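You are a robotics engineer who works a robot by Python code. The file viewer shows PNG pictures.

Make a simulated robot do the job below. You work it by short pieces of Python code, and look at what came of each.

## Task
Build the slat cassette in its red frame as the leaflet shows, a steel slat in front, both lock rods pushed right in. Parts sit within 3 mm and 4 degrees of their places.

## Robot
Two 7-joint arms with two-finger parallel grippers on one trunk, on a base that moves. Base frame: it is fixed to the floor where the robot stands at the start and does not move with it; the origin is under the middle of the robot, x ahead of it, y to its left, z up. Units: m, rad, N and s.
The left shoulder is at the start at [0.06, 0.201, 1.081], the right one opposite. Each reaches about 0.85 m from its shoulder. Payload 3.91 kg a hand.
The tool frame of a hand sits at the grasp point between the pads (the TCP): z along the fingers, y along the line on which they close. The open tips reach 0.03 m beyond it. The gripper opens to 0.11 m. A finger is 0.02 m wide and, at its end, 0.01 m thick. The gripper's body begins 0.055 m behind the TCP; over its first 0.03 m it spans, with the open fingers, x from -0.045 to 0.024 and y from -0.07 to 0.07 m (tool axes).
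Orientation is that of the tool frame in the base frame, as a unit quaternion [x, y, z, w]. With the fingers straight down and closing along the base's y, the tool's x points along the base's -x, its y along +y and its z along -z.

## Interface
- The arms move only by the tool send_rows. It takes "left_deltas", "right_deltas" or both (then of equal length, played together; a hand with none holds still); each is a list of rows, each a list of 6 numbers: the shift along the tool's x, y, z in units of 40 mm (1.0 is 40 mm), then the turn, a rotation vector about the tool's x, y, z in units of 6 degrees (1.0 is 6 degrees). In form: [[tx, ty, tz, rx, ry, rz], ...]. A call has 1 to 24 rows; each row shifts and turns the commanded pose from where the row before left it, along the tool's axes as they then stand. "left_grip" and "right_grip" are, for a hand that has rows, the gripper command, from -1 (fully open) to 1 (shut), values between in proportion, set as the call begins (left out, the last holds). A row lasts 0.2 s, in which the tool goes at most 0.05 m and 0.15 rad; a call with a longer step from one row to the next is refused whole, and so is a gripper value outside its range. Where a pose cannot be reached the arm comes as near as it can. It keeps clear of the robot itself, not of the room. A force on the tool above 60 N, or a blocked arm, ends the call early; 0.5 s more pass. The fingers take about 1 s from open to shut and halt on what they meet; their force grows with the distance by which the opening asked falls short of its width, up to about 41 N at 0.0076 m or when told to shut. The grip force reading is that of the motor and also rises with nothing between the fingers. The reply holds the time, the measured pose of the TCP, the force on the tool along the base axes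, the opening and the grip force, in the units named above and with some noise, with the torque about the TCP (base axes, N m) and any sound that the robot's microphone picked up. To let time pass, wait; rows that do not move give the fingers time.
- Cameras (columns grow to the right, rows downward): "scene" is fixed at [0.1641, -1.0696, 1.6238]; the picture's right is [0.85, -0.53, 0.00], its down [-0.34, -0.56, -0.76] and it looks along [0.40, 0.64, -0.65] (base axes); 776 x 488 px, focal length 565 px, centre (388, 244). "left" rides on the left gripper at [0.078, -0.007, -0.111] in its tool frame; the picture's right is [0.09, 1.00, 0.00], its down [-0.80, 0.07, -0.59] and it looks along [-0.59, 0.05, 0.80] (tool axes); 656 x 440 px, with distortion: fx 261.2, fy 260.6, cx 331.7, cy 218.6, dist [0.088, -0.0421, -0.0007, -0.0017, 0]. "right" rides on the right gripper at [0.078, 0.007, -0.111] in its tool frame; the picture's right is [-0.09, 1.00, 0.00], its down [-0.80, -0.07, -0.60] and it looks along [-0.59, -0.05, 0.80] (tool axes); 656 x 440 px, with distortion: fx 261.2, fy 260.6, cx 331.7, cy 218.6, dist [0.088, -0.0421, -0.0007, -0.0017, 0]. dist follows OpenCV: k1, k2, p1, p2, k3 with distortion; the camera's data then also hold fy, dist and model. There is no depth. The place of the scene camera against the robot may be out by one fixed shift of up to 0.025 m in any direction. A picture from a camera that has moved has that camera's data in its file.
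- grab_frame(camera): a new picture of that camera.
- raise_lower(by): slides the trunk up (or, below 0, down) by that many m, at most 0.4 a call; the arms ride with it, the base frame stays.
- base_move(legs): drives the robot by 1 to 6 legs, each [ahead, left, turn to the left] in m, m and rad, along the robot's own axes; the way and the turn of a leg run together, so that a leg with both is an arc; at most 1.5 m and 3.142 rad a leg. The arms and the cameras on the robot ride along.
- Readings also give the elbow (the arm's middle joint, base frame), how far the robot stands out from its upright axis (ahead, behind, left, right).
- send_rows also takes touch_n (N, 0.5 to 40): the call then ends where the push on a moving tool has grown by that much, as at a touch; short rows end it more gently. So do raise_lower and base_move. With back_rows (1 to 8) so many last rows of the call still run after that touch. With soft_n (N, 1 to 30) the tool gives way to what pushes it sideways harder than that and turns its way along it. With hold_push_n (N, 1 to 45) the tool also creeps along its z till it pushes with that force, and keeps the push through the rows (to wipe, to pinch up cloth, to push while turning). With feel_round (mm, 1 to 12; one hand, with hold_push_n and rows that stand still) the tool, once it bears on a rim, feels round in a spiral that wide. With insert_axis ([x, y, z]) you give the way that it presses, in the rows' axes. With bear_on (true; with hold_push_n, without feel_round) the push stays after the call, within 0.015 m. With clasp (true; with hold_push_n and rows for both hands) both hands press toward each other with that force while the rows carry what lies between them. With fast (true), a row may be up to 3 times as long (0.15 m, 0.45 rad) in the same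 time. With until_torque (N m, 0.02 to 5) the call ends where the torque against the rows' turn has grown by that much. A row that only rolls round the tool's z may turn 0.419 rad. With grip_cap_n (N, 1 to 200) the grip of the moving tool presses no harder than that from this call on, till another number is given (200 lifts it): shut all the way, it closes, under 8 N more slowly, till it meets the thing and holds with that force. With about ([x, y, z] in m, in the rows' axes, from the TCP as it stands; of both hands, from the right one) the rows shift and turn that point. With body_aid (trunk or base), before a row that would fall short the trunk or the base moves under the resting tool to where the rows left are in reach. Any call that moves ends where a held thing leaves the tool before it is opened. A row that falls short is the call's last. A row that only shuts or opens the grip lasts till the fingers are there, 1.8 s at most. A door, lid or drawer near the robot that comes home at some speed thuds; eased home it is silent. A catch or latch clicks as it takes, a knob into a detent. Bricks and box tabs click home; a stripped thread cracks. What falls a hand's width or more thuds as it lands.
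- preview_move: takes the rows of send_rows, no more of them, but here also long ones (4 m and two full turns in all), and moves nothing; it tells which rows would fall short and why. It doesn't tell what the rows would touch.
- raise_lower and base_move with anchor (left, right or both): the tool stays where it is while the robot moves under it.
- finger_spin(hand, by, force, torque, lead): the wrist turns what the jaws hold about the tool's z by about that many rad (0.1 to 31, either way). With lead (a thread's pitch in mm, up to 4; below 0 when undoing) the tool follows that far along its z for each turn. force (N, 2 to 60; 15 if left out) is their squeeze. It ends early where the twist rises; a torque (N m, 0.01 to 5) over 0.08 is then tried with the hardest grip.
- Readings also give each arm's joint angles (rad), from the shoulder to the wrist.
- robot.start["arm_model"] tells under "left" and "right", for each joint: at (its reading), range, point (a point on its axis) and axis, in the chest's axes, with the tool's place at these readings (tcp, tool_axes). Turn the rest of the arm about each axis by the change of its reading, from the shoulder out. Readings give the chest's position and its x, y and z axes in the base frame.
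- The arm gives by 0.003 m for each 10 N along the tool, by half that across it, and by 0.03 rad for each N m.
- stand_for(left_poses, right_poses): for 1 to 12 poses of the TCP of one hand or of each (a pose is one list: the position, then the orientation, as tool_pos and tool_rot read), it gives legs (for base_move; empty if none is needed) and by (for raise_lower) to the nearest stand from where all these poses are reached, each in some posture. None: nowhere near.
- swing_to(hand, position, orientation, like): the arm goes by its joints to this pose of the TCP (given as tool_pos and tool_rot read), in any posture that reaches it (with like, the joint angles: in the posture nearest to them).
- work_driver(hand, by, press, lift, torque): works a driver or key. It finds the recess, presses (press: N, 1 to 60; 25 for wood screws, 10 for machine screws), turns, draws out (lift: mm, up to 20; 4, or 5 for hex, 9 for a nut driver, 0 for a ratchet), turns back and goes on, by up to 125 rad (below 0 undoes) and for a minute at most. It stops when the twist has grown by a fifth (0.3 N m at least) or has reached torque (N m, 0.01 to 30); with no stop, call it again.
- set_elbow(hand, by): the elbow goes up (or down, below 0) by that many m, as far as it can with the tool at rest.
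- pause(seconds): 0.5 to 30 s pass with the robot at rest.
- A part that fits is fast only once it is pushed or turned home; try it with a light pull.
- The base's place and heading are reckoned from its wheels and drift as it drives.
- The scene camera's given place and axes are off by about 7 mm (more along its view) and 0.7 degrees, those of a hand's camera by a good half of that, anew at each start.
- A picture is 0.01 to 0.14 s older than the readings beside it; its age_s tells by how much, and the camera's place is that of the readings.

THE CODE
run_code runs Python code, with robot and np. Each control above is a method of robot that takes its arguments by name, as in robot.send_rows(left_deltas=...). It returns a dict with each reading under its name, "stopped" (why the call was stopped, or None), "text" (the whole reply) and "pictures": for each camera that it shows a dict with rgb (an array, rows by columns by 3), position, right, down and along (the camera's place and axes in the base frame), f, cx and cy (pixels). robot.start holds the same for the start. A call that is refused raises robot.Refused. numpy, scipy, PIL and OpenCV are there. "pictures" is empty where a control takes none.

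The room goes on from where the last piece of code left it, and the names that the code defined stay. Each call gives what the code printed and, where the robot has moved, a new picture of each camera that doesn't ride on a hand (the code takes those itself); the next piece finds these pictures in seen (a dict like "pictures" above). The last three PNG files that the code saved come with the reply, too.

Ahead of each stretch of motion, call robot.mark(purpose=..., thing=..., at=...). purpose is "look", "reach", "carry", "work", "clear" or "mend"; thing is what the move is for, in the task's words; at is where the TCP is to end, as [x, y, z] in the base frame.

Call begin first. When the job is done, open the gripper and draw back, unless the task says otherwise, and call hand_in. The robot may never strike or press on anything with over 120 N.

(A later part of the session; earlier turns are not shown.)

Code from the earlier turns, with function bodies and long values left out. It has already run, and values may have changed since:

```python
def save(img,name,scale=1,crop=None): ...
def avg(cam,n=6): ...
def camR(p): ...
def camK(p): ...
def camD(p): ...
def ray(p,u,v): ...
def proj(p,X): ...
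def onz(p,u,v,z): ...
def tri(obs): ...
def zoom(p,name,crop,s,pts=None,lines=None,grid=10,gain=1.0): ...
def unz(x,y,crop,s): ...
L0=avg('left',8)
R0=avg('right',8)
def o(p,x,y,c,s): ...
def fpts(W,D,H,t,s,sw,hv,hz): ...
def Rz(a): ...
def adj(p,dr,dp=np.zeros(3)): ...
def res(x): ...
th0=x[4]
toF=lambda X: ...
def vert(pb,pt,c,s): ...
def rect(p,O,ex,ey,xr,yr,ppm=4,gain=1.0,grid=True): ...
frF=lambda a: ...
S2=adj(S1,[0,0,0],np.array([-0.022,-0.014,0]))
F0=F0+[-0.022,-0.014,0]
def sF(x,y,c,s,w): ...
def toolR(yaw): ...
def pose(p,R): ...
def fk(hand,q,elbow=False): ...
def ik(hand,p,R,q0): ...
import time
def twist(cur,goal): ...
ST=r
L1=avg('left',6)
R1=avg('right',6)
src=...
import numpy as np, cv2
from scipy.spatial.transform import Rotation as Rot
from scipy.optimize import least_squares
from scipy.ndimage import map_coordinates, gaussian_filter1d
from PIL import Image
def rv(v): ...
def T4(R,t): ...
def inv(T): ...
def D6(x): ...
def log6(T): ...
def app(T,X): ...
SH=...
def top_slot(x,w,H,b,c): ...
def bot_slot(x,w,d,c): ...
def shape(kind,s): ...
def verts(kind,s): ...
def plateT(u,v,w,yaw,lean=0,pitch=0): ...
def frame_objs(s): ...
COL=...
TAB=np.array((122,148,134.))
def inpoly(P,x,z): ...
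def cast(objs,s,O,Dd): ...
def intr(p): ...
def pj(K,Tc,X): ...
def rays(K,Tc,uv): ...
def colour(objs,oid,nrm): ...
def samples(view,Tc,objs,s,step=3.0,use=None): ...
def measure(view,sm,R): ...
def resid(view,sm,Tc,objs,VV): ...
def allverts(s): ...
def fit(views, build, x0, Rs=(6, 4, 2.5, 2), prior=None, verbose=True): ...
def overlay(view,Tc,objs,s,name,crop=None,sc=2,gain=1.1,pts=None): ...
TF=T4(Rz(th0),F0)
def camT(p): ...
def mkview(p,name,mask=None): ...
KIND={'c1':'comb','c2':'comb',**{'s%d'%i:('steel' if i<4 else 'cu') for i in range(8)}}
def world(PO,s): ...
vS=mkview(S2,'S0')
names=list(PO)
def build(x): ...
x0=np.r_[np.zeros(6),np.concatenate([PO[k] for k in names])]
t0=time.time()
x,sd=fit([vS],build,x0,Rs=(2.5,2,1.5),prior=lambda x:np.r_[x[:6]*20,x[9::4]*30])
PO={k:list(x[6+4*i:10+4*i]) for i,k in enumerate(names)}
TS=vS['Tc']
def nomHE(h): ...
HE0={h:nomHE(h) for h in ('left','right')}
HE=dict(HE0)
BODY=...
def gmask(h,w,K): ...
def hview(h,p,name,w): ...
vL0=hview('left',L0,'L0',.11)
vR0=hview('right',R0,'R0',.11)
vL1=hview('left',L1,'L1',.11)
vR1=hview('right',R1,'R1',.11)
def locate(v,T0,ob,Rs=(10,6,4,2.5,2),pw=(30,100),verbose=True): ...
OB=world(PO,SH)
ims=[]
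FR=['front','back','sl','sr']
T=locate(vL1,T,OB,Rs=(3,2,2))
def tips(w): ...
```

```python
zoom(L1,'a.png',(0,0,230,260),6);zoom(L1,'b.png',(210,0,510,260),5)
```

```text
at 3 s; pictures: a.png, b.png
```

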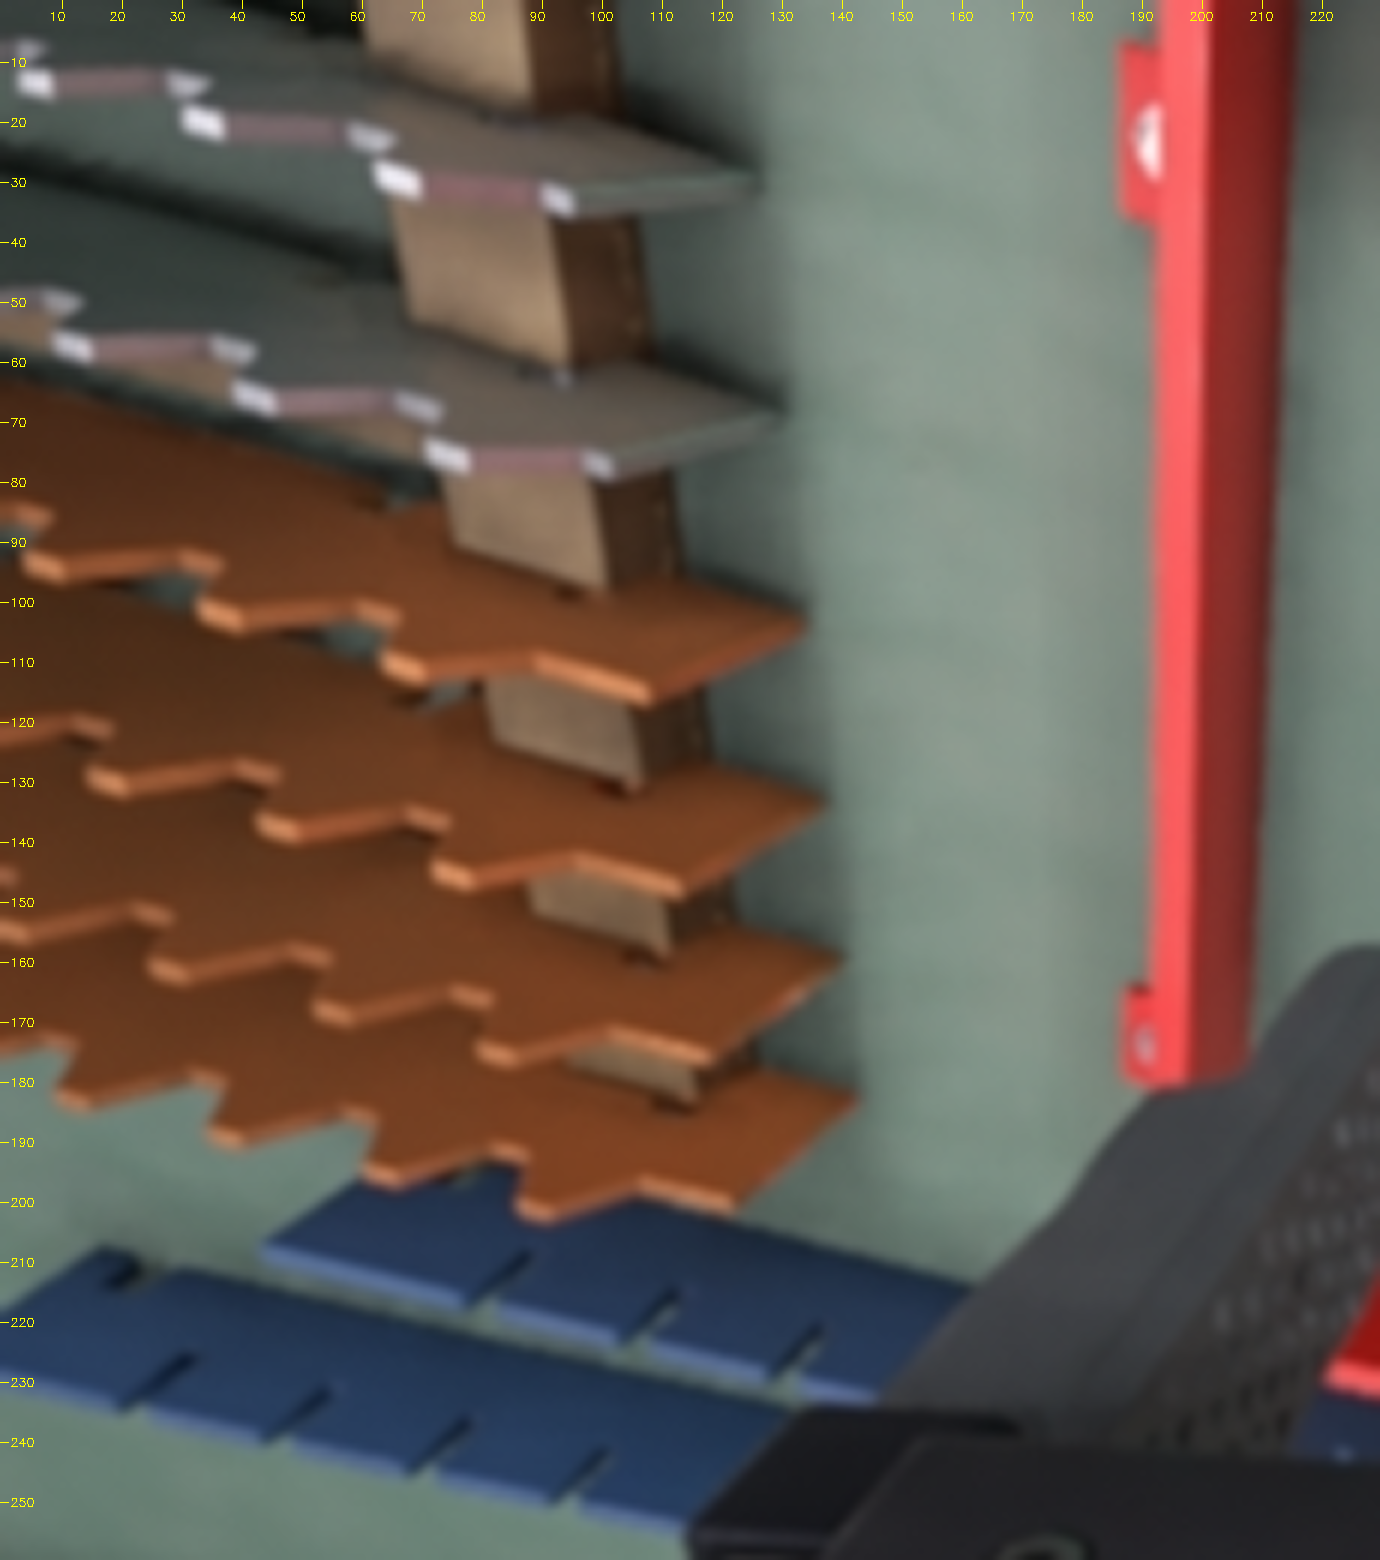

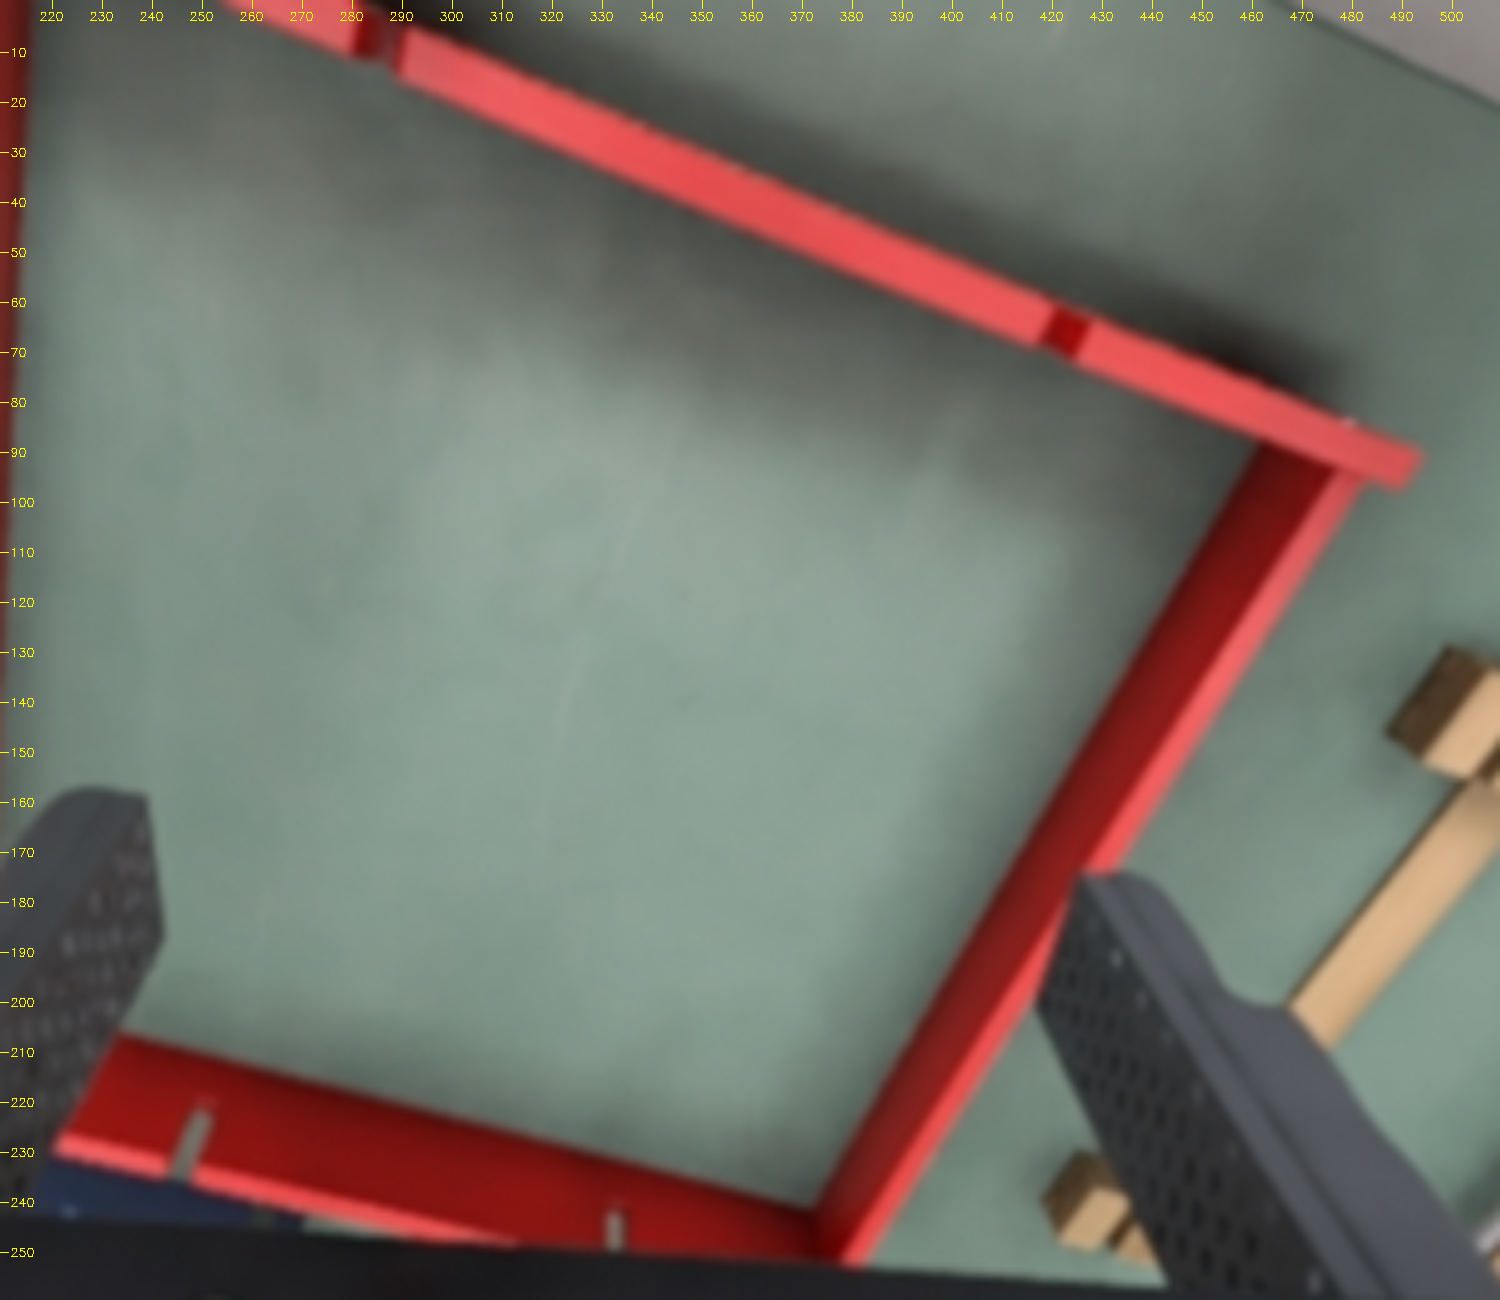

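```python
A=(0,0,230,260);B=(210,0,510,260)
pp=[((-.1555,.165,.06),unz(1424,455,B,5)),((-.1475,.165,.06),unz(1403,492,B,5)),((-.1515,.076,.06),unz(1065,332,B,5)),((-.1515,-.076,.06),unz(380,38,B,5)),((.1475,.157,0),unz(812,1209,B,5)),((.1515,-.076,.06),unz(180,1172,B,5))]
for i,(b,t) in enumerate([((808,628),(649,697)),((828,803),(682,892)),((845,963),(712,1060)),((860,1102),(733,1204))]):
    Tt=OB['s%d'%(4+i)][1];pp+=[(app(Tt,[.153,0,0]),unz(*b,A,6)),(app(Tt,[.153,0,.052]),unz(*t,A,6))]
pp+=[(app(OB['s2'][1],[.1377,0,.07]),unz(398,180,A,6)),(app(OB['s2'][1],[.1377-.0612,0,.07]),unz(35,83,A,6)),(app(OB['c1'][1],[-.168,0,.05]),unz(260,1250,A,6)),(app(OB['s7'][1],[.1224-3*.0306,0,.07]),unz(72,1101,A,6))]
X=np.array([a for a,b in pp]);U=np.array([b for a,b in pp]);T0=inv(TF)@vL1['Trep']
s=least_squares(lambda x:(pj(vL1['K'],T0@D6(x),X)-U).ravel(),np.zeros(6));print(s.x);print(s.fun.reshape(-1,2).T.round(1))
K=np.array(vL1['K'])
s2=least_squares(lambda x:(pj(K+[x[6],x[6],0,0,x[7],x[8],0,0,0],T0@D6(x[:6]),X)-U).ravel(),np.zeros(9));print(s2.x);print(s2.fun.reshape(-1,2).T.round(1))
```

```text
[-0.0102 -0.0115  0.0038 -0.0329  0.0033 -0.0027]
[[ 1.   0.1  1.1 -2.5 -2.7 -3.   0.4  1.8  0.5  1.8  0.5  1.3  0.2  1.6  1.2 -0.5 -5.1  0.3]
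 [ 0.6  0.6  0.1 -3.5 -1.4 -1.2  0.9  1.   1.2  0.6  0.3  0.4 -0.1  0.6  1.3  0.2 -2.   0.2]]
[-0.0107 -0.0118  0.0037 -0.0338  0.0044 -0.0024  1.0295 -0.0075  0.0024]
[[ 1.   0.2  1.3 -2.4 -2.6 -3.3  0.3  1.8  0.3  1.7  0.2  1.2 -0.   1.4  1.5 -0.4 -5.   0.6]
 [ 0.6  0.6  0.  -3.5 -1.4 -1.2  0.8  1.1  1.1  0.6  0.2  0.4 -0.2  0.5  1.5  0.3 -2.   0.3]]
at 3 s; pictures: none, as the robot has not moved
```

```python
dirS=lambda X:(np.array(X)-TS[:3,3])/(X[2]-TS[2,3])
PO2={}
for k,a in PO.items():
    if k[0]=='s': d=dirS([a[0],a[1],0.05])*0.004;PO2[k]=[a[0]+d[0],a[1]+d[1],a[2],0,0.004]
    else: PO2[k]=[a[0],a[1],a[2],0,0]
OB=world(PO2,SH)
vL1['use']=FR;T=locate(vL1,inv(TF)@vL1['Trep']@D6([-.01,-.004,0,-.012,0,0]),OB,Rs=(6,4,2.5));vL1['use']=None;locate(vL1,T,OB,Rs=(4,3,2))
locate(vR1,vR1['Tc'],OB,Rs=(5,3,2));locate(vL0,vL0['Tc'],OB,Rs=(5,3,2))
def joint(views,PO,SH,keys,Rs=(3,2)):
    names=list(PO);T0=[v['Tc'].copy() for v in views];n=len(views)*6;m=n+4*len(names)
    def build(x):
        s=dict(SH);s.update({k:SH[k]+x[m+1+i]*1000 for i,k in enumerate(keys)})
        po={k:np.r_[np.array(PO[k][:4])+x[n+4*i:n+4*i+4],PO[k][4]+(x[m] if k[0]=='s' else 0)] for i,k in enumerate(names)}
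        ob=world(po,s);build.po=po;return [(T0[i]@D6(x[6*i:6*i+6]),ob) for i in range(len(views))],s
    def prior(x): return np.r_[x[:n]*10,[(PO[k][3]+x[n+4*i+3])*(300 if k[0]=='c' else 20) for i,k in enumerate(names)],x[m:]*200]
    x,sd=fit(views,build,np.zeros(m+1+len(keys)),Rs=Rs,prior=prior);_,s=build(x)
    print({k:(round(s[k],2),round(sd[m+1+i]*1000,2)) for i,k in enumerate(keys)});return build.po,s
t0=time.time()
PO3,SH3=joint([vS,vL0,vL1,vR1],PO2,SH,['D','H','t','Hs','fs','fw','cL','cH','ct','cp','cw','sL','sH','sT','st','ut','sp','stw','sbw']);print(time.time()-t0)
for k,a in PO3.items(): print(k,a)
for v in (vL0,vL1,vR1): print(v['name'],log6(inv(inv(TF)@v['Trep'])@v['Tc']))
overlay(vL1,vL1['Tc'],vL1['objs'],SH3,'a.png',(0,0,510,270),3)
```

```text
L1 225 med|e| 0.18 inl 0.97
  d [ 0.0011  0.      0.001  -0.0003 -0.0068  0.0045] sd [0.001  0.0005 0.0002 0.0013 0.002  0.0014]
L1 604 med|e| 0.52 inl 0.63
  d [-0.0035  0.0003  0.0009 -0.      0.0098 -0.0044] sd [0.0004 0.0004 0.0002 0.0011 0.0007 0.0004]
R1 522 med|e| 0.23 inl 0.84
  d [ 0.0003  0.0006 -0.004   0.001  -0.003  -0.0014] sd [0.0003 0.0004 0.0003 0.001  0.0007 0.0004]
L0 242 med|e| 0.24 inl 0.84
  d [ 0.0008 -0.0009  0.0015 -0.0008 -0.0026 -0.0013] sd [0.0006 0.0006 0.0013 0.0014 0.0021 0.0013]
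S0 984 med|e| 0.12 inl 0.93
L0 245 med|e| 0.15 inl 0.94
L1 601 med|e| 0.14 inl 0.92
R1 537 med|e| 0.14 inl 0.88
{'D': (np.float64(309.8), np.float64(0.35)), 'H': (np.float64(58.81), np.float64(0.23)), 't': (np.float64(8.29), np.float64(0.08)), 'Hs': (np.float64(43.33), np.float64(0.17)), 'fs': (np.float64(75.47), np.float64(0.2)), 'fw': (np.float64(7.52), np.float64(0.42)), 'cL': (np.float64(332.46), np.float64(0.65)), 'cH': (np.float64(50.91), np.float64(0.22)), 'ct': (np.float64(6.71), np.float64(0.33)), 'cp': (np.float64(34.1), np.float64(0.12)), 'cw': (np.float64(6.05), np.float64(0.51)), 'sL': (np.float64(301.15), np.float64(0.4)), 'sH': (np.float64(55.52), np.float64(0.45)), 'sT': (np.float64(72.53), np.float64(0.48)), 'st': (np.float64(4.27), np.float64(0.09)), 'ut': (np.float64(5.14), np.float64(0.11)), 'sp': (np.float64(30.17), np.float64(0.04)), 'stw': (np.float64(6.66), np.float64(0.14)), 'sbw': (np.float64(21.34), np.float64(0.18))}
14.634870529174805
c1 [ 0.2087 -0.1998  1.5262 -0.0001  0.    ]
c2 [ 0.2751 -0.2951  1.5483  0.0005  0.    ]
s0 [-0.1525 -0.4023  1.5716 -0.0004  0.0019]
s1 [-0.1113 -0.4023  1.5706  0.014   0.0019]
s2 [-0.0678 -0.4022  1.5715 -0.005   0.0019]
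s3 [-0.0266 -0.4024  1.5707  0.0125  0.0019]
s4 [ 0.0153 -0.4024  1.5704  0.0199  0.0019]
s5 [ 0.0584 -0.4025  1.5709  0.0047  0.0019]
s6 [ 0.1006 -0.4027  1.5707  0.0062  0.0019]
s7 [ 0.1423 -0.4025  1.5709  0.0115  0.0019]
L0 [-0.0031  0.0001  0.007  -0.0105 -0.0006  0.0043]
L1 [-0.0093 -0.0041  0.0031 -0.0115 -0.0063  0.0046]
R1 [-0.0072 -0.0076  0.0021  0.0011  0.0004  0.0059]
at 3 s; pictures: a.png
```

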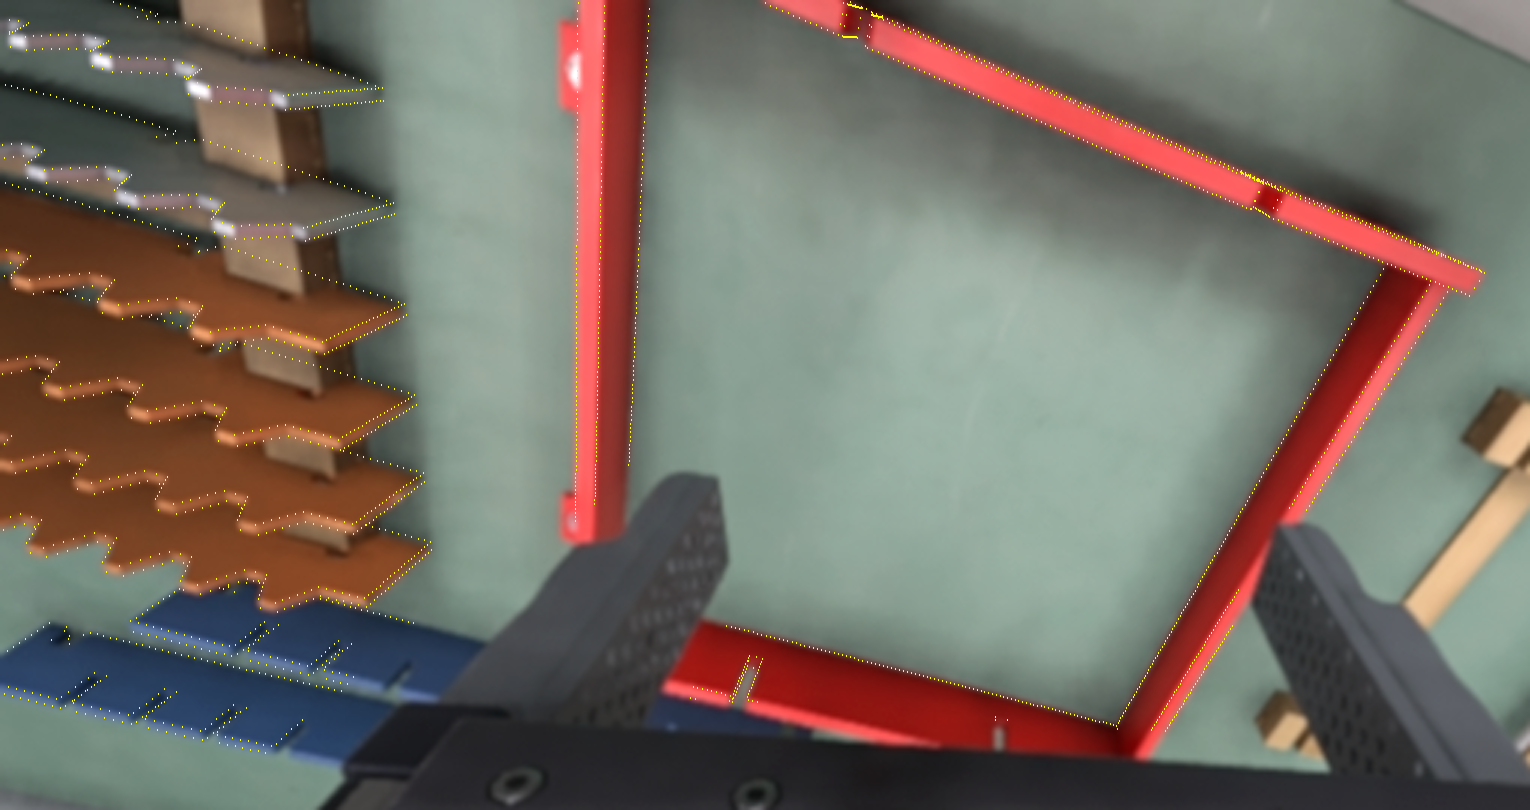

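```python
k=0.994
SH={a:float(b) for a,b in SH3.items()};SH.update(W=328.,D=308.,fs=75.,sp=30.,sL=300.,cp=34.,cn=150.,cL=331.,t=8.,H=58.4,Hs=43.)
PO={n:[a[0]*k,a[1]*k,a[2],a[3],a[4]] for n,a in PO3.items()}
for v in (vS,vL0,vL1,vR1): v['Tc'][:3,3]*=k
PO,SH=joint([vS,vL0,vL1,vR1],PO,SH,['H','Hs','cL','cH','ct','sH','sT','st','ut','stw','sbw'],Rs=(2.5,2));OB=world(PO,SH);TS=vS['Tc']
TIP={'right':[((.01,-.0549,.03),unz(417,207,(190,160),10)),((-.01,-.0549,.03),unz(514,472,(190,160),10)),((.01,.0549,.03),unz(185,160,(400,150),10)),((-.01,.0549,.03),unz(155,470,(400,150),10))],
     'left':[((.01,-.0549,.03),unz(492,187,(190,140),10)),((-.01,-.0549,.03),unz(528,472,(190,140),10)),((.01,.0549,.03),unz(255,200,(400,155),10)),((-.01,.0549,.03),unz(168,465,(400,155),10))]}
KH={'right':vR1['K'],'left':vL1['K']}
CAL=[vL1,vR1]
def calib(CAL,verbose=True):
    global TF,HE
    T0=TF.copy();T0[:3,:3]=Rz(np.arctan2(T0[1,0],T0[0,0]))
    def f(x):
        he={'left':HE0['left']@D6(x[:6]),'right':HE0['right']@D6(x[6:12])};tf=T0@D6(x[12:18]);r=[x[:3]/.003,x[3:6]/.006,x[6:9]/.003,x[9:12]/.006,x[15:17]/.002,x[18:20]/.001]
        for h in he:
            X=np.array([a for a,b in TIP[h]]);X[:,0]+=np.sign(X[:,0])*x[18];X[:,2]+=x[19]
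            r.append((pj(KH[h],he[h],X)-np.array([b for a,b in TIP[h]])).ravel()/.5)
        for v in CAL:
            h=v['hand'];e=log6(inv(v['Trep']@inv(HE0[h]))@tf@v['Tc']@inv(he[h]));v['e']=e;r.append(e/np.array([.0015]*3+[.003]*3))
        return np.concatenate(r)
    s=least_squares(f,np.zeros(20));x=s.x;f(x);sd=np.sqrt(np.diag(np.linalg.inv(s.jac.T@s.jac)))
    HE={'left':HE0['left']@D6(x[:6]),'right':HE0['right']@D6(x[6:12])};TF=T0@D6(x[12:18])
    if verbose:
        print('L',x[:6],'\nR',x[6:12],'sd',sd[6:12],'\ntip',x[18:],'TF',TF[:3,3],log6(TF)[3:]);[print(v['name'],v['e']) for v in CAL]
calib(CAL)
TOOL={'left':vL1['Tc']@inv(HE['left']),'right':vR1['Tc']@inv(HE['right'])}
def TP(u,v,w,yaw): return T4(toolR(yaw),[u,v,w])
def show(T): return np.r_[T[:3,3]*1000,np.degrees([np.arctan2(T[1,0],T[0,0]),T[0,2],T[1,2]])].round(2)
print(show(TOOL['left']),show(TOOL['right']))
from scipy.spatial.transform import Slerp
def path(T0,W,vmax=.044,wmax=.13,blend=.04,n=None,ease=True):
    Ts=[T0]+list(W);seg=[max(np.linalg.norm(b[:3,3]-a[:3,3])/vmax,np.linalg.norm(log6(inv(a)@b)[3:])/wmax,1e-4) for a,b in zip(Ts,Ts[1:])]
    S=np.r_[0,np.cumsum(seg)];g=np.linspace(0,S[-1],600)
    P=np.stack([np.interp(g,S,[T[i,3] for T in Ts]) for i in range(3)],1)
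    R0_=T0[:3,:3];Q=Slerp(S,Rot.from_matrix([T[:3,:3] for T in Ts]))(g);Q=(Rot.from_matrix(R0_).inv()*Q).as_rotvec()
    if len(Ts)>2 and blend>0:
        m=int(min(blend/vmax/S[-1]*600,250));k=np.ones(2*m+1)/(2*m+1)
        def sm(A):
            E=np.r_[2*A[0]-A[m:0:-1],A,2*A[-1]-A[-2:-m-2:-1]];return np.stack([np.convolve(E[:,i],k,'valid') for i in range(3)],1)
        if m>0: P=sm(P);Q=sm(Q)
    if n is None: n=int(np.ceil(S[-1]+(1.3 if ease and S[-1]>1 else 0)))
    w=np.ones(n)
    if ease and n>=3:
        w[0]=.55;w[-1]=.4
        if n>=5: w[-2]=.8
    c=np.cumsum(w)/w.sum()*S[-1]
    return [T4(R0_@rv([np.interp(a,g,Q[:,i]) for i in range(3)]),[np.interp(a,g,P[:,i]) for i in range(3)]) for a in c]
def rows(T0,Ts):
    out=[]
    for T in Ts:
        d=log6(inv(T0)@T);out.append([float(a) for a in np.r_[d[:3]/.04,d[3:]/np.radians(6)]]);T0=T
    return out
def gripv(w): return float(1-2*w/0.11)
a=PO['c1'];YS=-np.pi/2
pr=path(TOOL['right'],[TP(a[0],a[1],.115,a[2]-np.pi)]);pl=path(TOOL['left'],[TP(-.06,.34,.26,np.pi)],n=len(pr))
print(len(pr),robot.preview_move(left_deltas=rows(TOOL['left'],pl),right_deltas=rows(TOOL['right'],pr))['text'])
print(PO)
```

```text
S0 981 med|e| 0.13 inl 0.94
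L0 244 med|e| 0.20 inl 0.95
L1 611 med|e| 0.13 inl 0.91
R1 532 med|e| 0.13 inl 0.88
{'H': (np.float64(58.63), np.float64(0.22)), 'Hs': (np.float64(43.27), np.float64(0.15)), 'cL': (np.float64(330.77), np.float64(0.53)), 'cH': (np.float64(50.66), np.float64(0.2)), 'ct': (np.float64(6.73), np.float64(0.32)), 'sH': (np.float64(55.99), np.float64(0.45)), 'sT': (np.float64(72.88), np.float64(0.48)), 'st': (np.float64(4.21), np.float64(0.09)), 'ut': (np.float64(5.14), np.float64(0.11)), 'stw': (np.float64(6.63), np.float64(0.14)), 'sbw': (np.float64(21.25), np.float64(0.18))}
L [-0.0001  0.0007 -0.001  -0.0092 -0.0004 -0.0045] 
R [ 0.0033 -0.0018 -0.0002  0.0019  0.0039 -0.0036] sd [0.0006 0.0007 0.0008 0.003  0.003  0.0021] 
tip [-0.0003  0.    ] TF [ 0.617  -0.2775  0.8472] [-0.0007  0.0006  0.1593]
L1 [ 0.0011 -0.0004  0.0006 -0.0006 -0.0019  0.0013]
R1 [-0.0011  0.0004 -0.0006 -0.0018 -0.0005  0.001 ]
[ -85.54   -6.28  276.18 -166.53   -0.06    0.27] [-143.93 -595.99  307.52 -166.62   -0.18    0.31]
15 every row is in reach
{'c1': array([ 0.2078, -0.1987,  1.526 , -0.0001,  0.    ]), 'c2': array([ 0.2739, -0.2936,  1.5481,  0.0006,  0.    ]), 's0': array([-0.1519, -0.4002,  1.5711, -0.0001,  0.0013]), 's1': array([-0.1105, -0.4001,  1.5703,  0.008 ,  0.0013]), 's2': array([-0.0677, -0.4001,  1.5711, -0.0035,  0.0013]), 's3': array([-0.0264, -0.4003,  1.5705,  0.0084,  0.0013]), 's4': array([ 0.0147, -0.4002,  1.5701,  0.0266,  0.0013]), 's5': array([ 0.0577, -0.4003,  1.5705,  0.0098,  0.0013]), 's6': array([ 0.0999, -0.4005,  1.5705,  0.007 ,  0.0013]), 's7': array([ 0.1414, -0.4004,  1.5707,  0.0135,  0.0013])}
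at 3 s; pictures: scene
```

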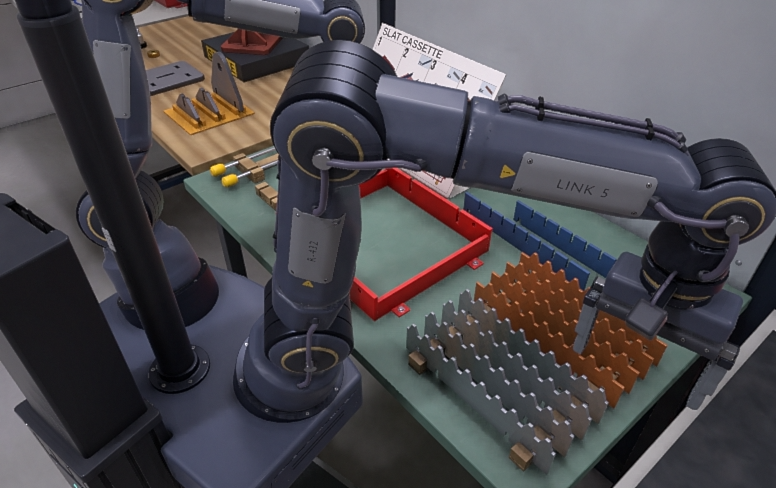

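```python
LOG=[]
def toB(T): return [round(float(a),4) for a in (TF@T)[:3,3]]
def meas(r,h): return inv(TF)@T4(Rot.from_quat(r[h+'_tool_rot']).as_matrix(),r[h+'_tool_pos'])
def rep(r,hands):
    for h in hands: print(h,'t',r['clock'],'stop',r['stopped'],'cmd',show(TOOL[h]),'meas',show(meas(r,h)),'F',TF[:3,:3].T@np.array(r[h+'_ft_force']),'M',TF[:3,:3].T@np.array(r[h+'_wrist_torque']),'w',r[h+'_gripper_width'],r[h+'_grip_force'])
    ex=[l for l in r['text'].split('\n') if not l.startswith(('left_','right_','clock','trunk','robot x','stands','chest'))]
    if ex: print(ex)
def send(plan,grip={},**kw):
    global ST
    a={h+'_deltas':rows(TOOL[h],p) for h,p in plan.items()};a.update({h+'_grip':g for h,g in grip.items()})
    r=robot.send_rows(**a,**kw);ST=r;LOG.append(r)
    for h,p in plan.items(): TOOL[h]=p[-1].copy() if not r['stopped'] else meas(r,h)
    rep(r,plan);return r
VIEWS=[]
def look(h,name):
    v=hview(h,robot.grab_frame(camera=h)['pictures'][h],name,ST[h+'_gripper_width']);v['cmd']=TOOL[h].copy();v['st']=ST;VIEWS.append(v);return v
robot.mark(purpose='reach',thing='blue bearer comb',at=toB(TP(a[0],a[1],.045,0)))
r=send({'left':pl,'right':pr},{'left':gripv(.045),'right':gripv(.03)});print(r['right_joint angles'],r['chest position'])
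v=look('right','R2');locate(v,TOOL['right']@HE['right'],OB,Rs=(6,4,2.5,2));print(show(v['Tc']@inv(HE['right'])));overlay(v,v['Tc'],OB,SH,'a.png',(0,0,656,330),2)
v2=look('left','L2');locate(v2,TOOL['left']@HE['left'],OB,Rs=(6,4,2.5,2));print(show(v2['Tc']@inv(HE['left'])));overlay(v2,v2['Tc'],OB,SH,'b.png',(0,0,656,330),2)
```

```text
left t 7.1 stop None cmd [ -60.  340.  260. -180.    0.    0.] meas [ -60.59  342.59  259.47 -179.84   -0.1    -0.3 ] F [ 0.1967 -0.0324  1.1001] M [ 0.0099 -0.0016 -0.01  ] w 0.0449 0.1
right t 7.1 stop None cmd [ 207.81 -198.71  115.    -92.57    0.     -0.  ] meas [ 204.61 -197.21  113.11  -92.48    0.04    0.04] F [-0.6558 -0.2997 -0.1006] M [-0.0067  0.0213 -0.01  ] w 0.0301 0.1
["left joints allow a turn about the tool's z of: [2.793, -4.363]", "right joints allow a turn about the tool's z of: [4.712, -2.094]"]
[0.143, 0.89, 0.188, 1.052, -0.527, 1.243, -1.133] [0.1844, -0.4317, 1.0806]
R2 513 med|e| 0.27 inl 0.81
  d [ 0.0012 -0.0014  0.0001 -0.0013  0.0019  0.0029] sd [0.0002 0.0002 0.0001 0.0009 0.0006 0.0004]
[ 206.2  -199.43  114.23  -92.64   -0.18    0.1 ]
L2 249 med|e| 0.09 inl 0.94
  d [ 0.0016 -0.0011 -0.0011  0.0012  0.0045 -0.0024] sd [0.0005 0.0012 0.0012 0.0024 0.0017 0.0009]
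[ -61.86  342.05  260.14 -179.73   -0.08    0.12]
at 7 s; pictures: scene, a.png, b.png
```

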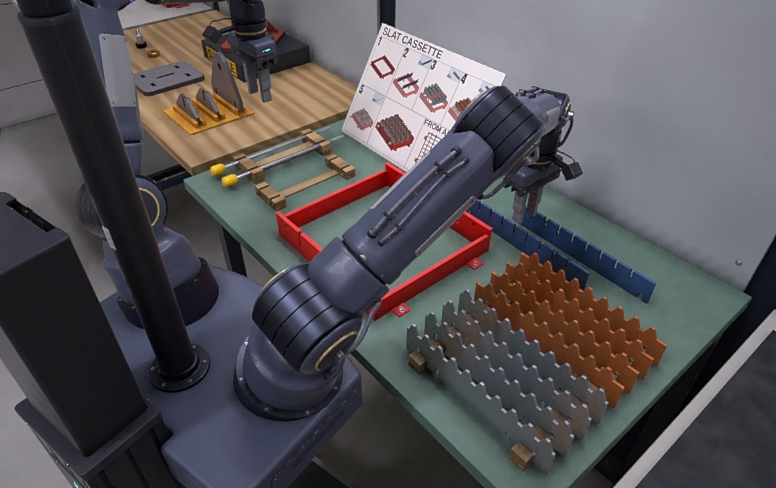

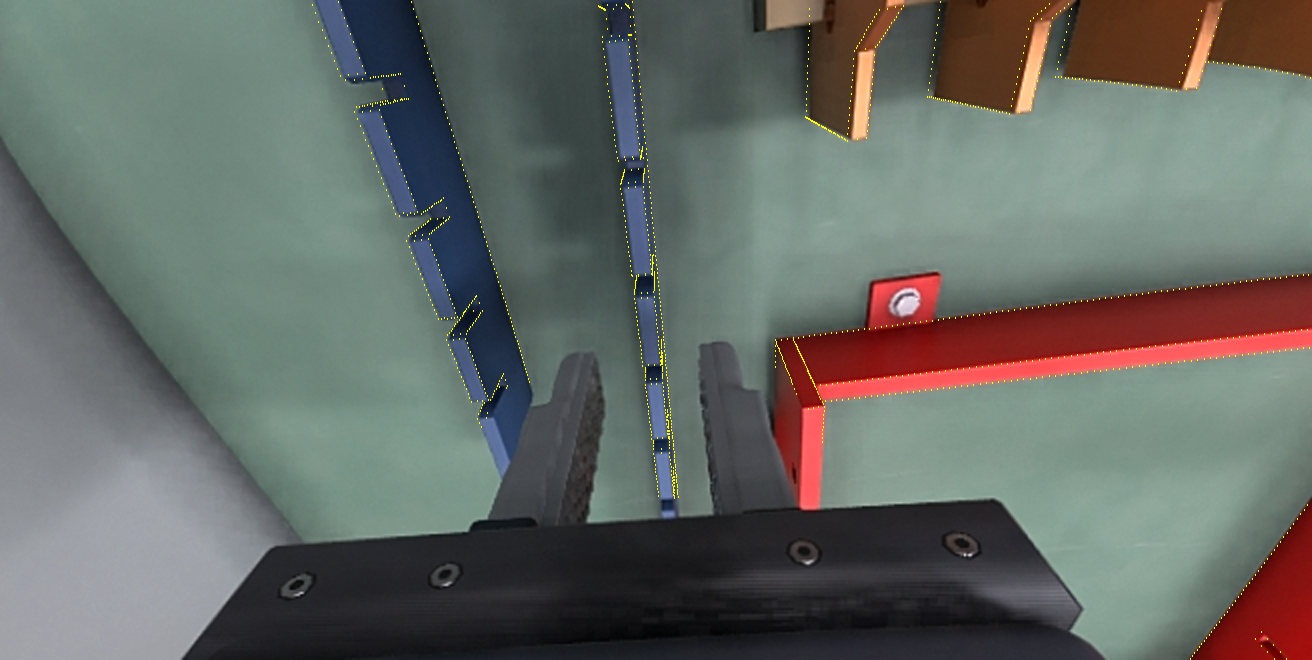

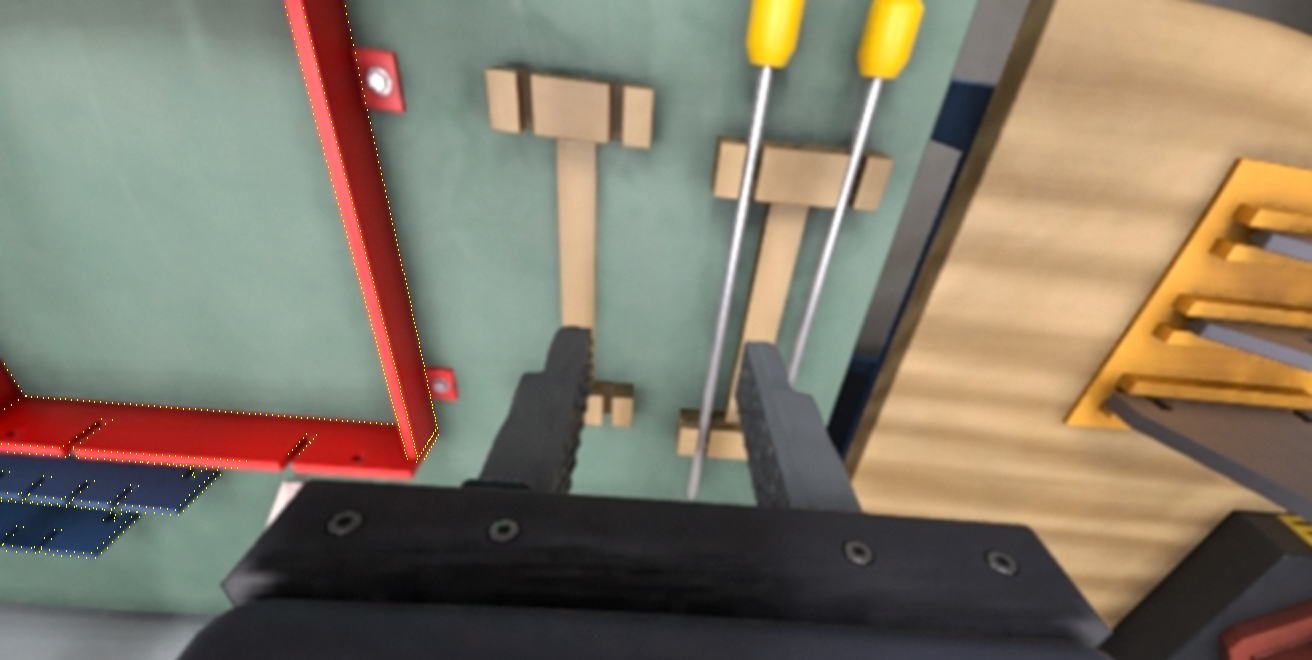

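```python
vR2,vL2=v,v2
SH['ct']=5.2
PO,SH=joint([vS,vL0,vL1,vR1,vR2,vL2],PO,SH,['H','Hs','cL','cH','ct','cw','cc','cb','sH','sT','st','ut','stw','sbw','t','fw','D','cp'],Rs=(3,2,2));OB=world(PO,SH);TS=vS['Tc']
print(PO)
CAL=[vL1,vR1,vR2,vL2];calib(CAL)
print(show(vR2['Tc']@inv(HE['right'])))
overlay(vR2,vR2['Tc'],OB,SH,'a.png',(150,0,370,190),7)
zoom(vR2,'b.png',(150,0,370,190),7,gain=1.5)
```

```text
S0 937 med|e| 0.15 inl 0.95
L0 237 med|e| 0.18 inl 0.91
L1 619 med|e| 0.14 inl 0.90
R1 521 med|e| 0.12 inl 0.88
R2 509 med|e| 0.16 inl 0.89
L2 249 med|e| 0.09 inl 0.95
{'H': (np.float64(59.14), np.float64(0.15)), 'Hs': (np.float64(43.52), np.float64(0.12)), 'cL': (np.float64(331.27), np.float64(0.46)), 'cH': (np.float64(50.88), np.float64(0.15)), 'ct': (np.float64(6.18), np.float64(0.08)), 'cw': (np.float64(4.89), np.float64(0.14)), 'cc': (np.float64(1.47), np.float64(0.09)), 'cb': (np.float64(29.18), np.float64(0.46)), 'sH': (np.float64(57.54), np.float64(0.49)), 'sT': (np.float64(74.22), np.float64(0.51)), 'st': (np.float64(4.16), np.float64(0.09)), 'ut': (np.float64(4.87), np.float64(0.11)), 'stw': (np.float64(6.6), np.float64(0.15)), 'sbw': (np.float64(21.49), np.float64(0.18)), 't': (np.float64(8.05), np.float64(0.06)), 'fw': (np.float64(7.46), np.float64(0.39)), 'D': (np.float64(307.8), np.float64(0.26)), 'cp': (np.float64(34.0), np.float64(0.07))}
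{'c1': array([ 0.2076, -0.1983,  1.5247,  0.0008,  0.    ]), 'c2': array([ 0.2736, -0.2929,  1.5462,  0.002 ,  0.    ]), 's0': array([-0.1519, -0.4   ,  1.5708,  0.0028,  0.0003]), 's1': array([-0.1102, -0.4   ,  1.5703,  0.0063,  0.0003]), 's2': array([-0.0676, -0.4   ,  1.5709, -0.0024,  0.0003]), 's3': array([-0.0297, -0.4003,  1.5704,  0.0602,  0.0003]), 's4': array([ 0.0146, -0.4001,  1.5702,  0.0264,  0.0003]), 's5': array([ 0.0574, -0.4002,  1.5713,  0.0121,  0.0003]), 's6': array([ 0.0991, -0.4001,  1.5711,  0.0167,  0.0003]), 's7': array([ 0.1407, -0.4001,  1.5705,  0.021 ,  0.0003])}
L [-0.0006  0.0004 -0.0011 -0.0109  0.0024 -0.0037] 
R [ 0.0031 -0.0017 -0.0002  0.0027  0.0045 -0.0022] sd [0.0004 0.0007 0.0008 0.0022 0.0023 0.0018] 
tip [-0.0003  0.    ] TF [ 0.6171 -0.2771  0.8464] [-0.0011  0.0003  0.1582]
L1 [0.0004 0.0003 0.0013 0.0027 0.0007 0.0034]
R1 [-0.0011  0.0015 -0.0002  0.0003 -0.0008  0.0015]
R2 [ 0.0017 -0.0022  0.0007 -0.0031  0.0007  0.0012]
L2 [ 0.0024 -0.0002 -0.0018 -0.0046 -0.0029 -0.002 ]
[ 205.98 -199.08  114.61  -92.56   -0.06    0.01]
at 7 s; pictures: a.png, b.png
```

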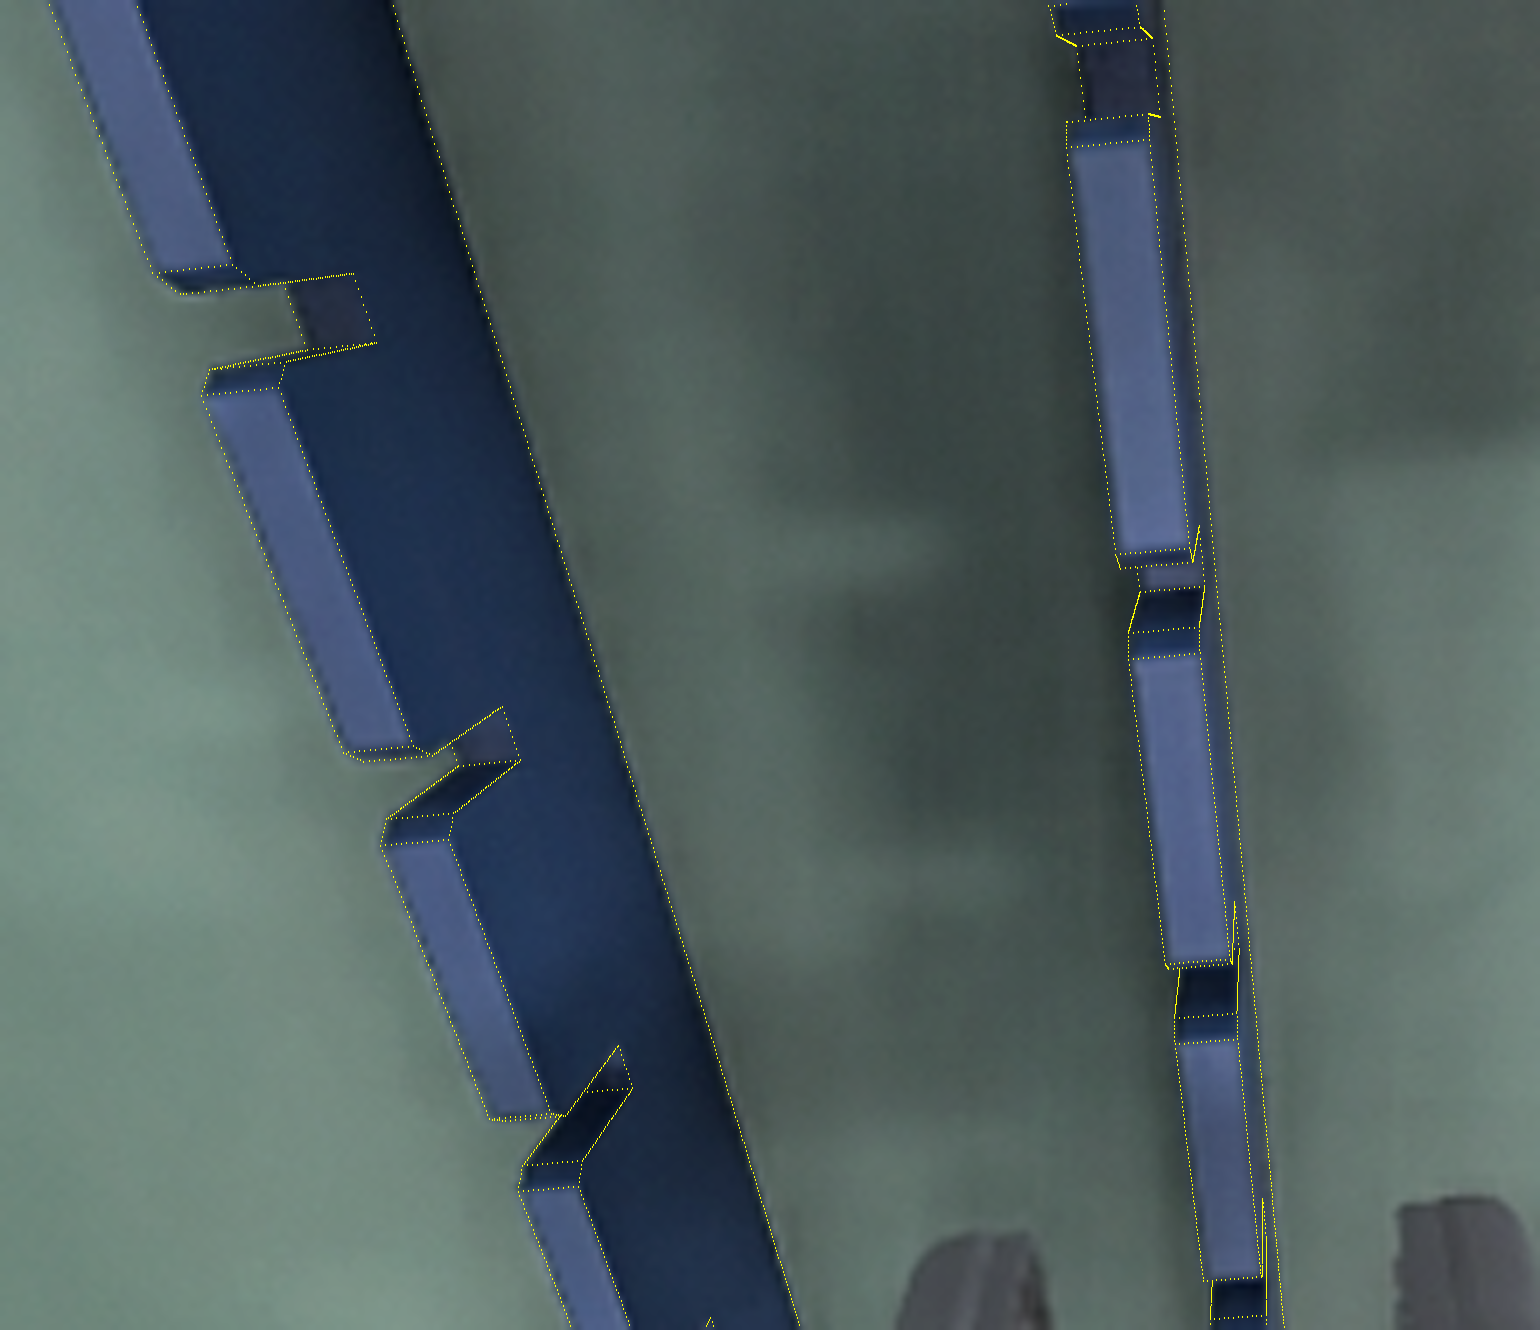

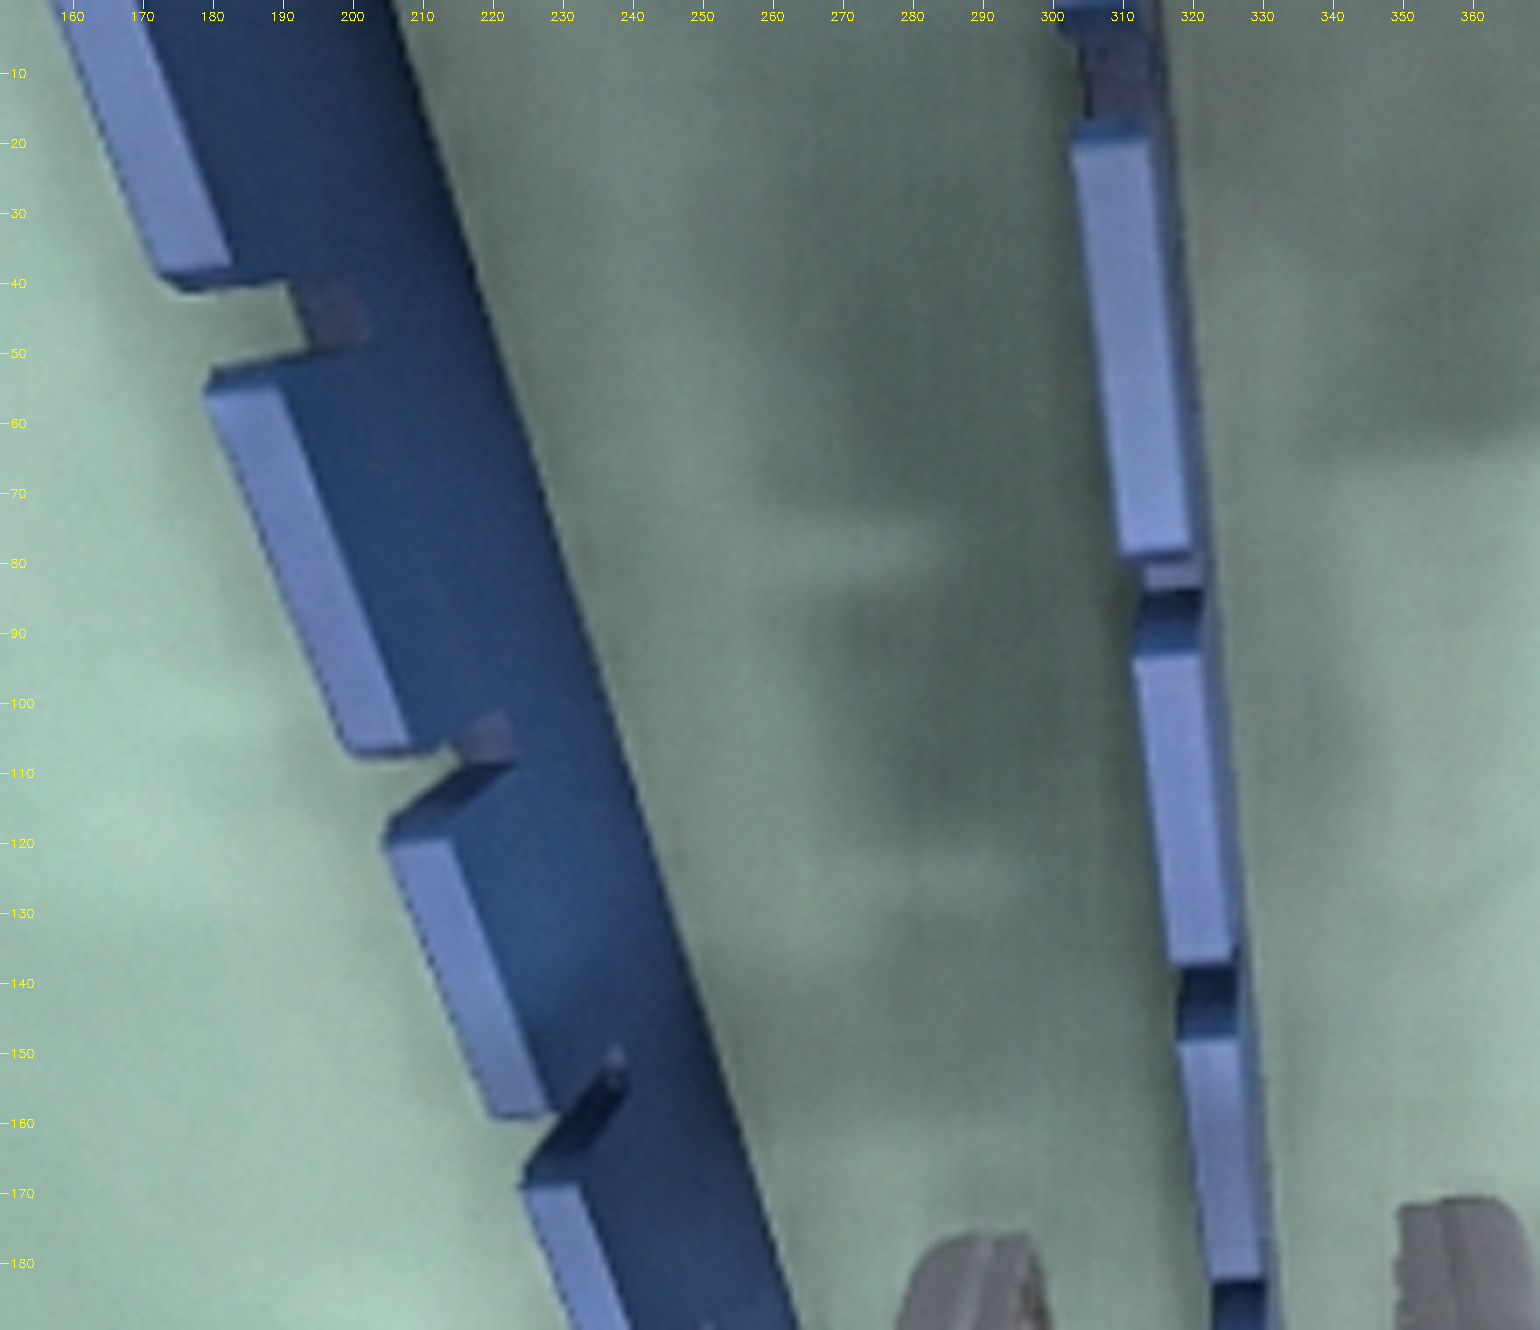

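```python
TOOL['right']=vR2['Tc']@inv(HE['right']);a=PO['c1']
G=TP(a[0],a[1],.045,a[2]-np.pi)
r=send({'right':path(TOOL['right'],[G],vmax=.03)})
r=send({'right':[G]},{'right':1})
v=look('right','R3');ob={k:o for k,o in OB.items() if k!='c1'}
locate(v,TOOL['right']@HE['right'],ob,Rs=(5,3,2));print(show(v['Tc']@inv(HE['right'])));overlay(v,v['Tc'],OB,SH,'a.png',(0,0,656,330),2)
```

```text
right t 8.4 stop None cmd [ 207.59 -198.28   45.    -92.64   -0.     -0.  ] meas [ 207.43 -197.49   46.22  -92.41    0.24   -0.21] F [-0.4152  0.572   0.5004] M [0.0114 0.0083 0.02  ] w 0.0301 0.0
["right joints allow a turn about the tool's z of: [4.712, -2.094]"]
right t 9.1 stop None cmd [ 207.59 -198.28   45.    -92.64    0.      0.  ] meas [ 207.25 -197.97   46.22  -92.58    0.15   -0.28] F [-0.3431 -0.2481 -0.9004] M [-0.0119  0.0526 -0.04  ] w 0.0059 40.9
["right joints allow a turn about the tool's z of: [4.712, -2.094]"]
R3 327 med|e| 0.31 inl 0.83
  d [-0.0007 -0.     -0.0003  0.0053  0.0018  0.0011] sd [0.0001 0.0001 0.     0.0007 0.0006 0.0004]
[ 207.92 -199.1    44.78  -92.63   -0.16   -0.29]
at 9 s; pictures: scene, a.png
```

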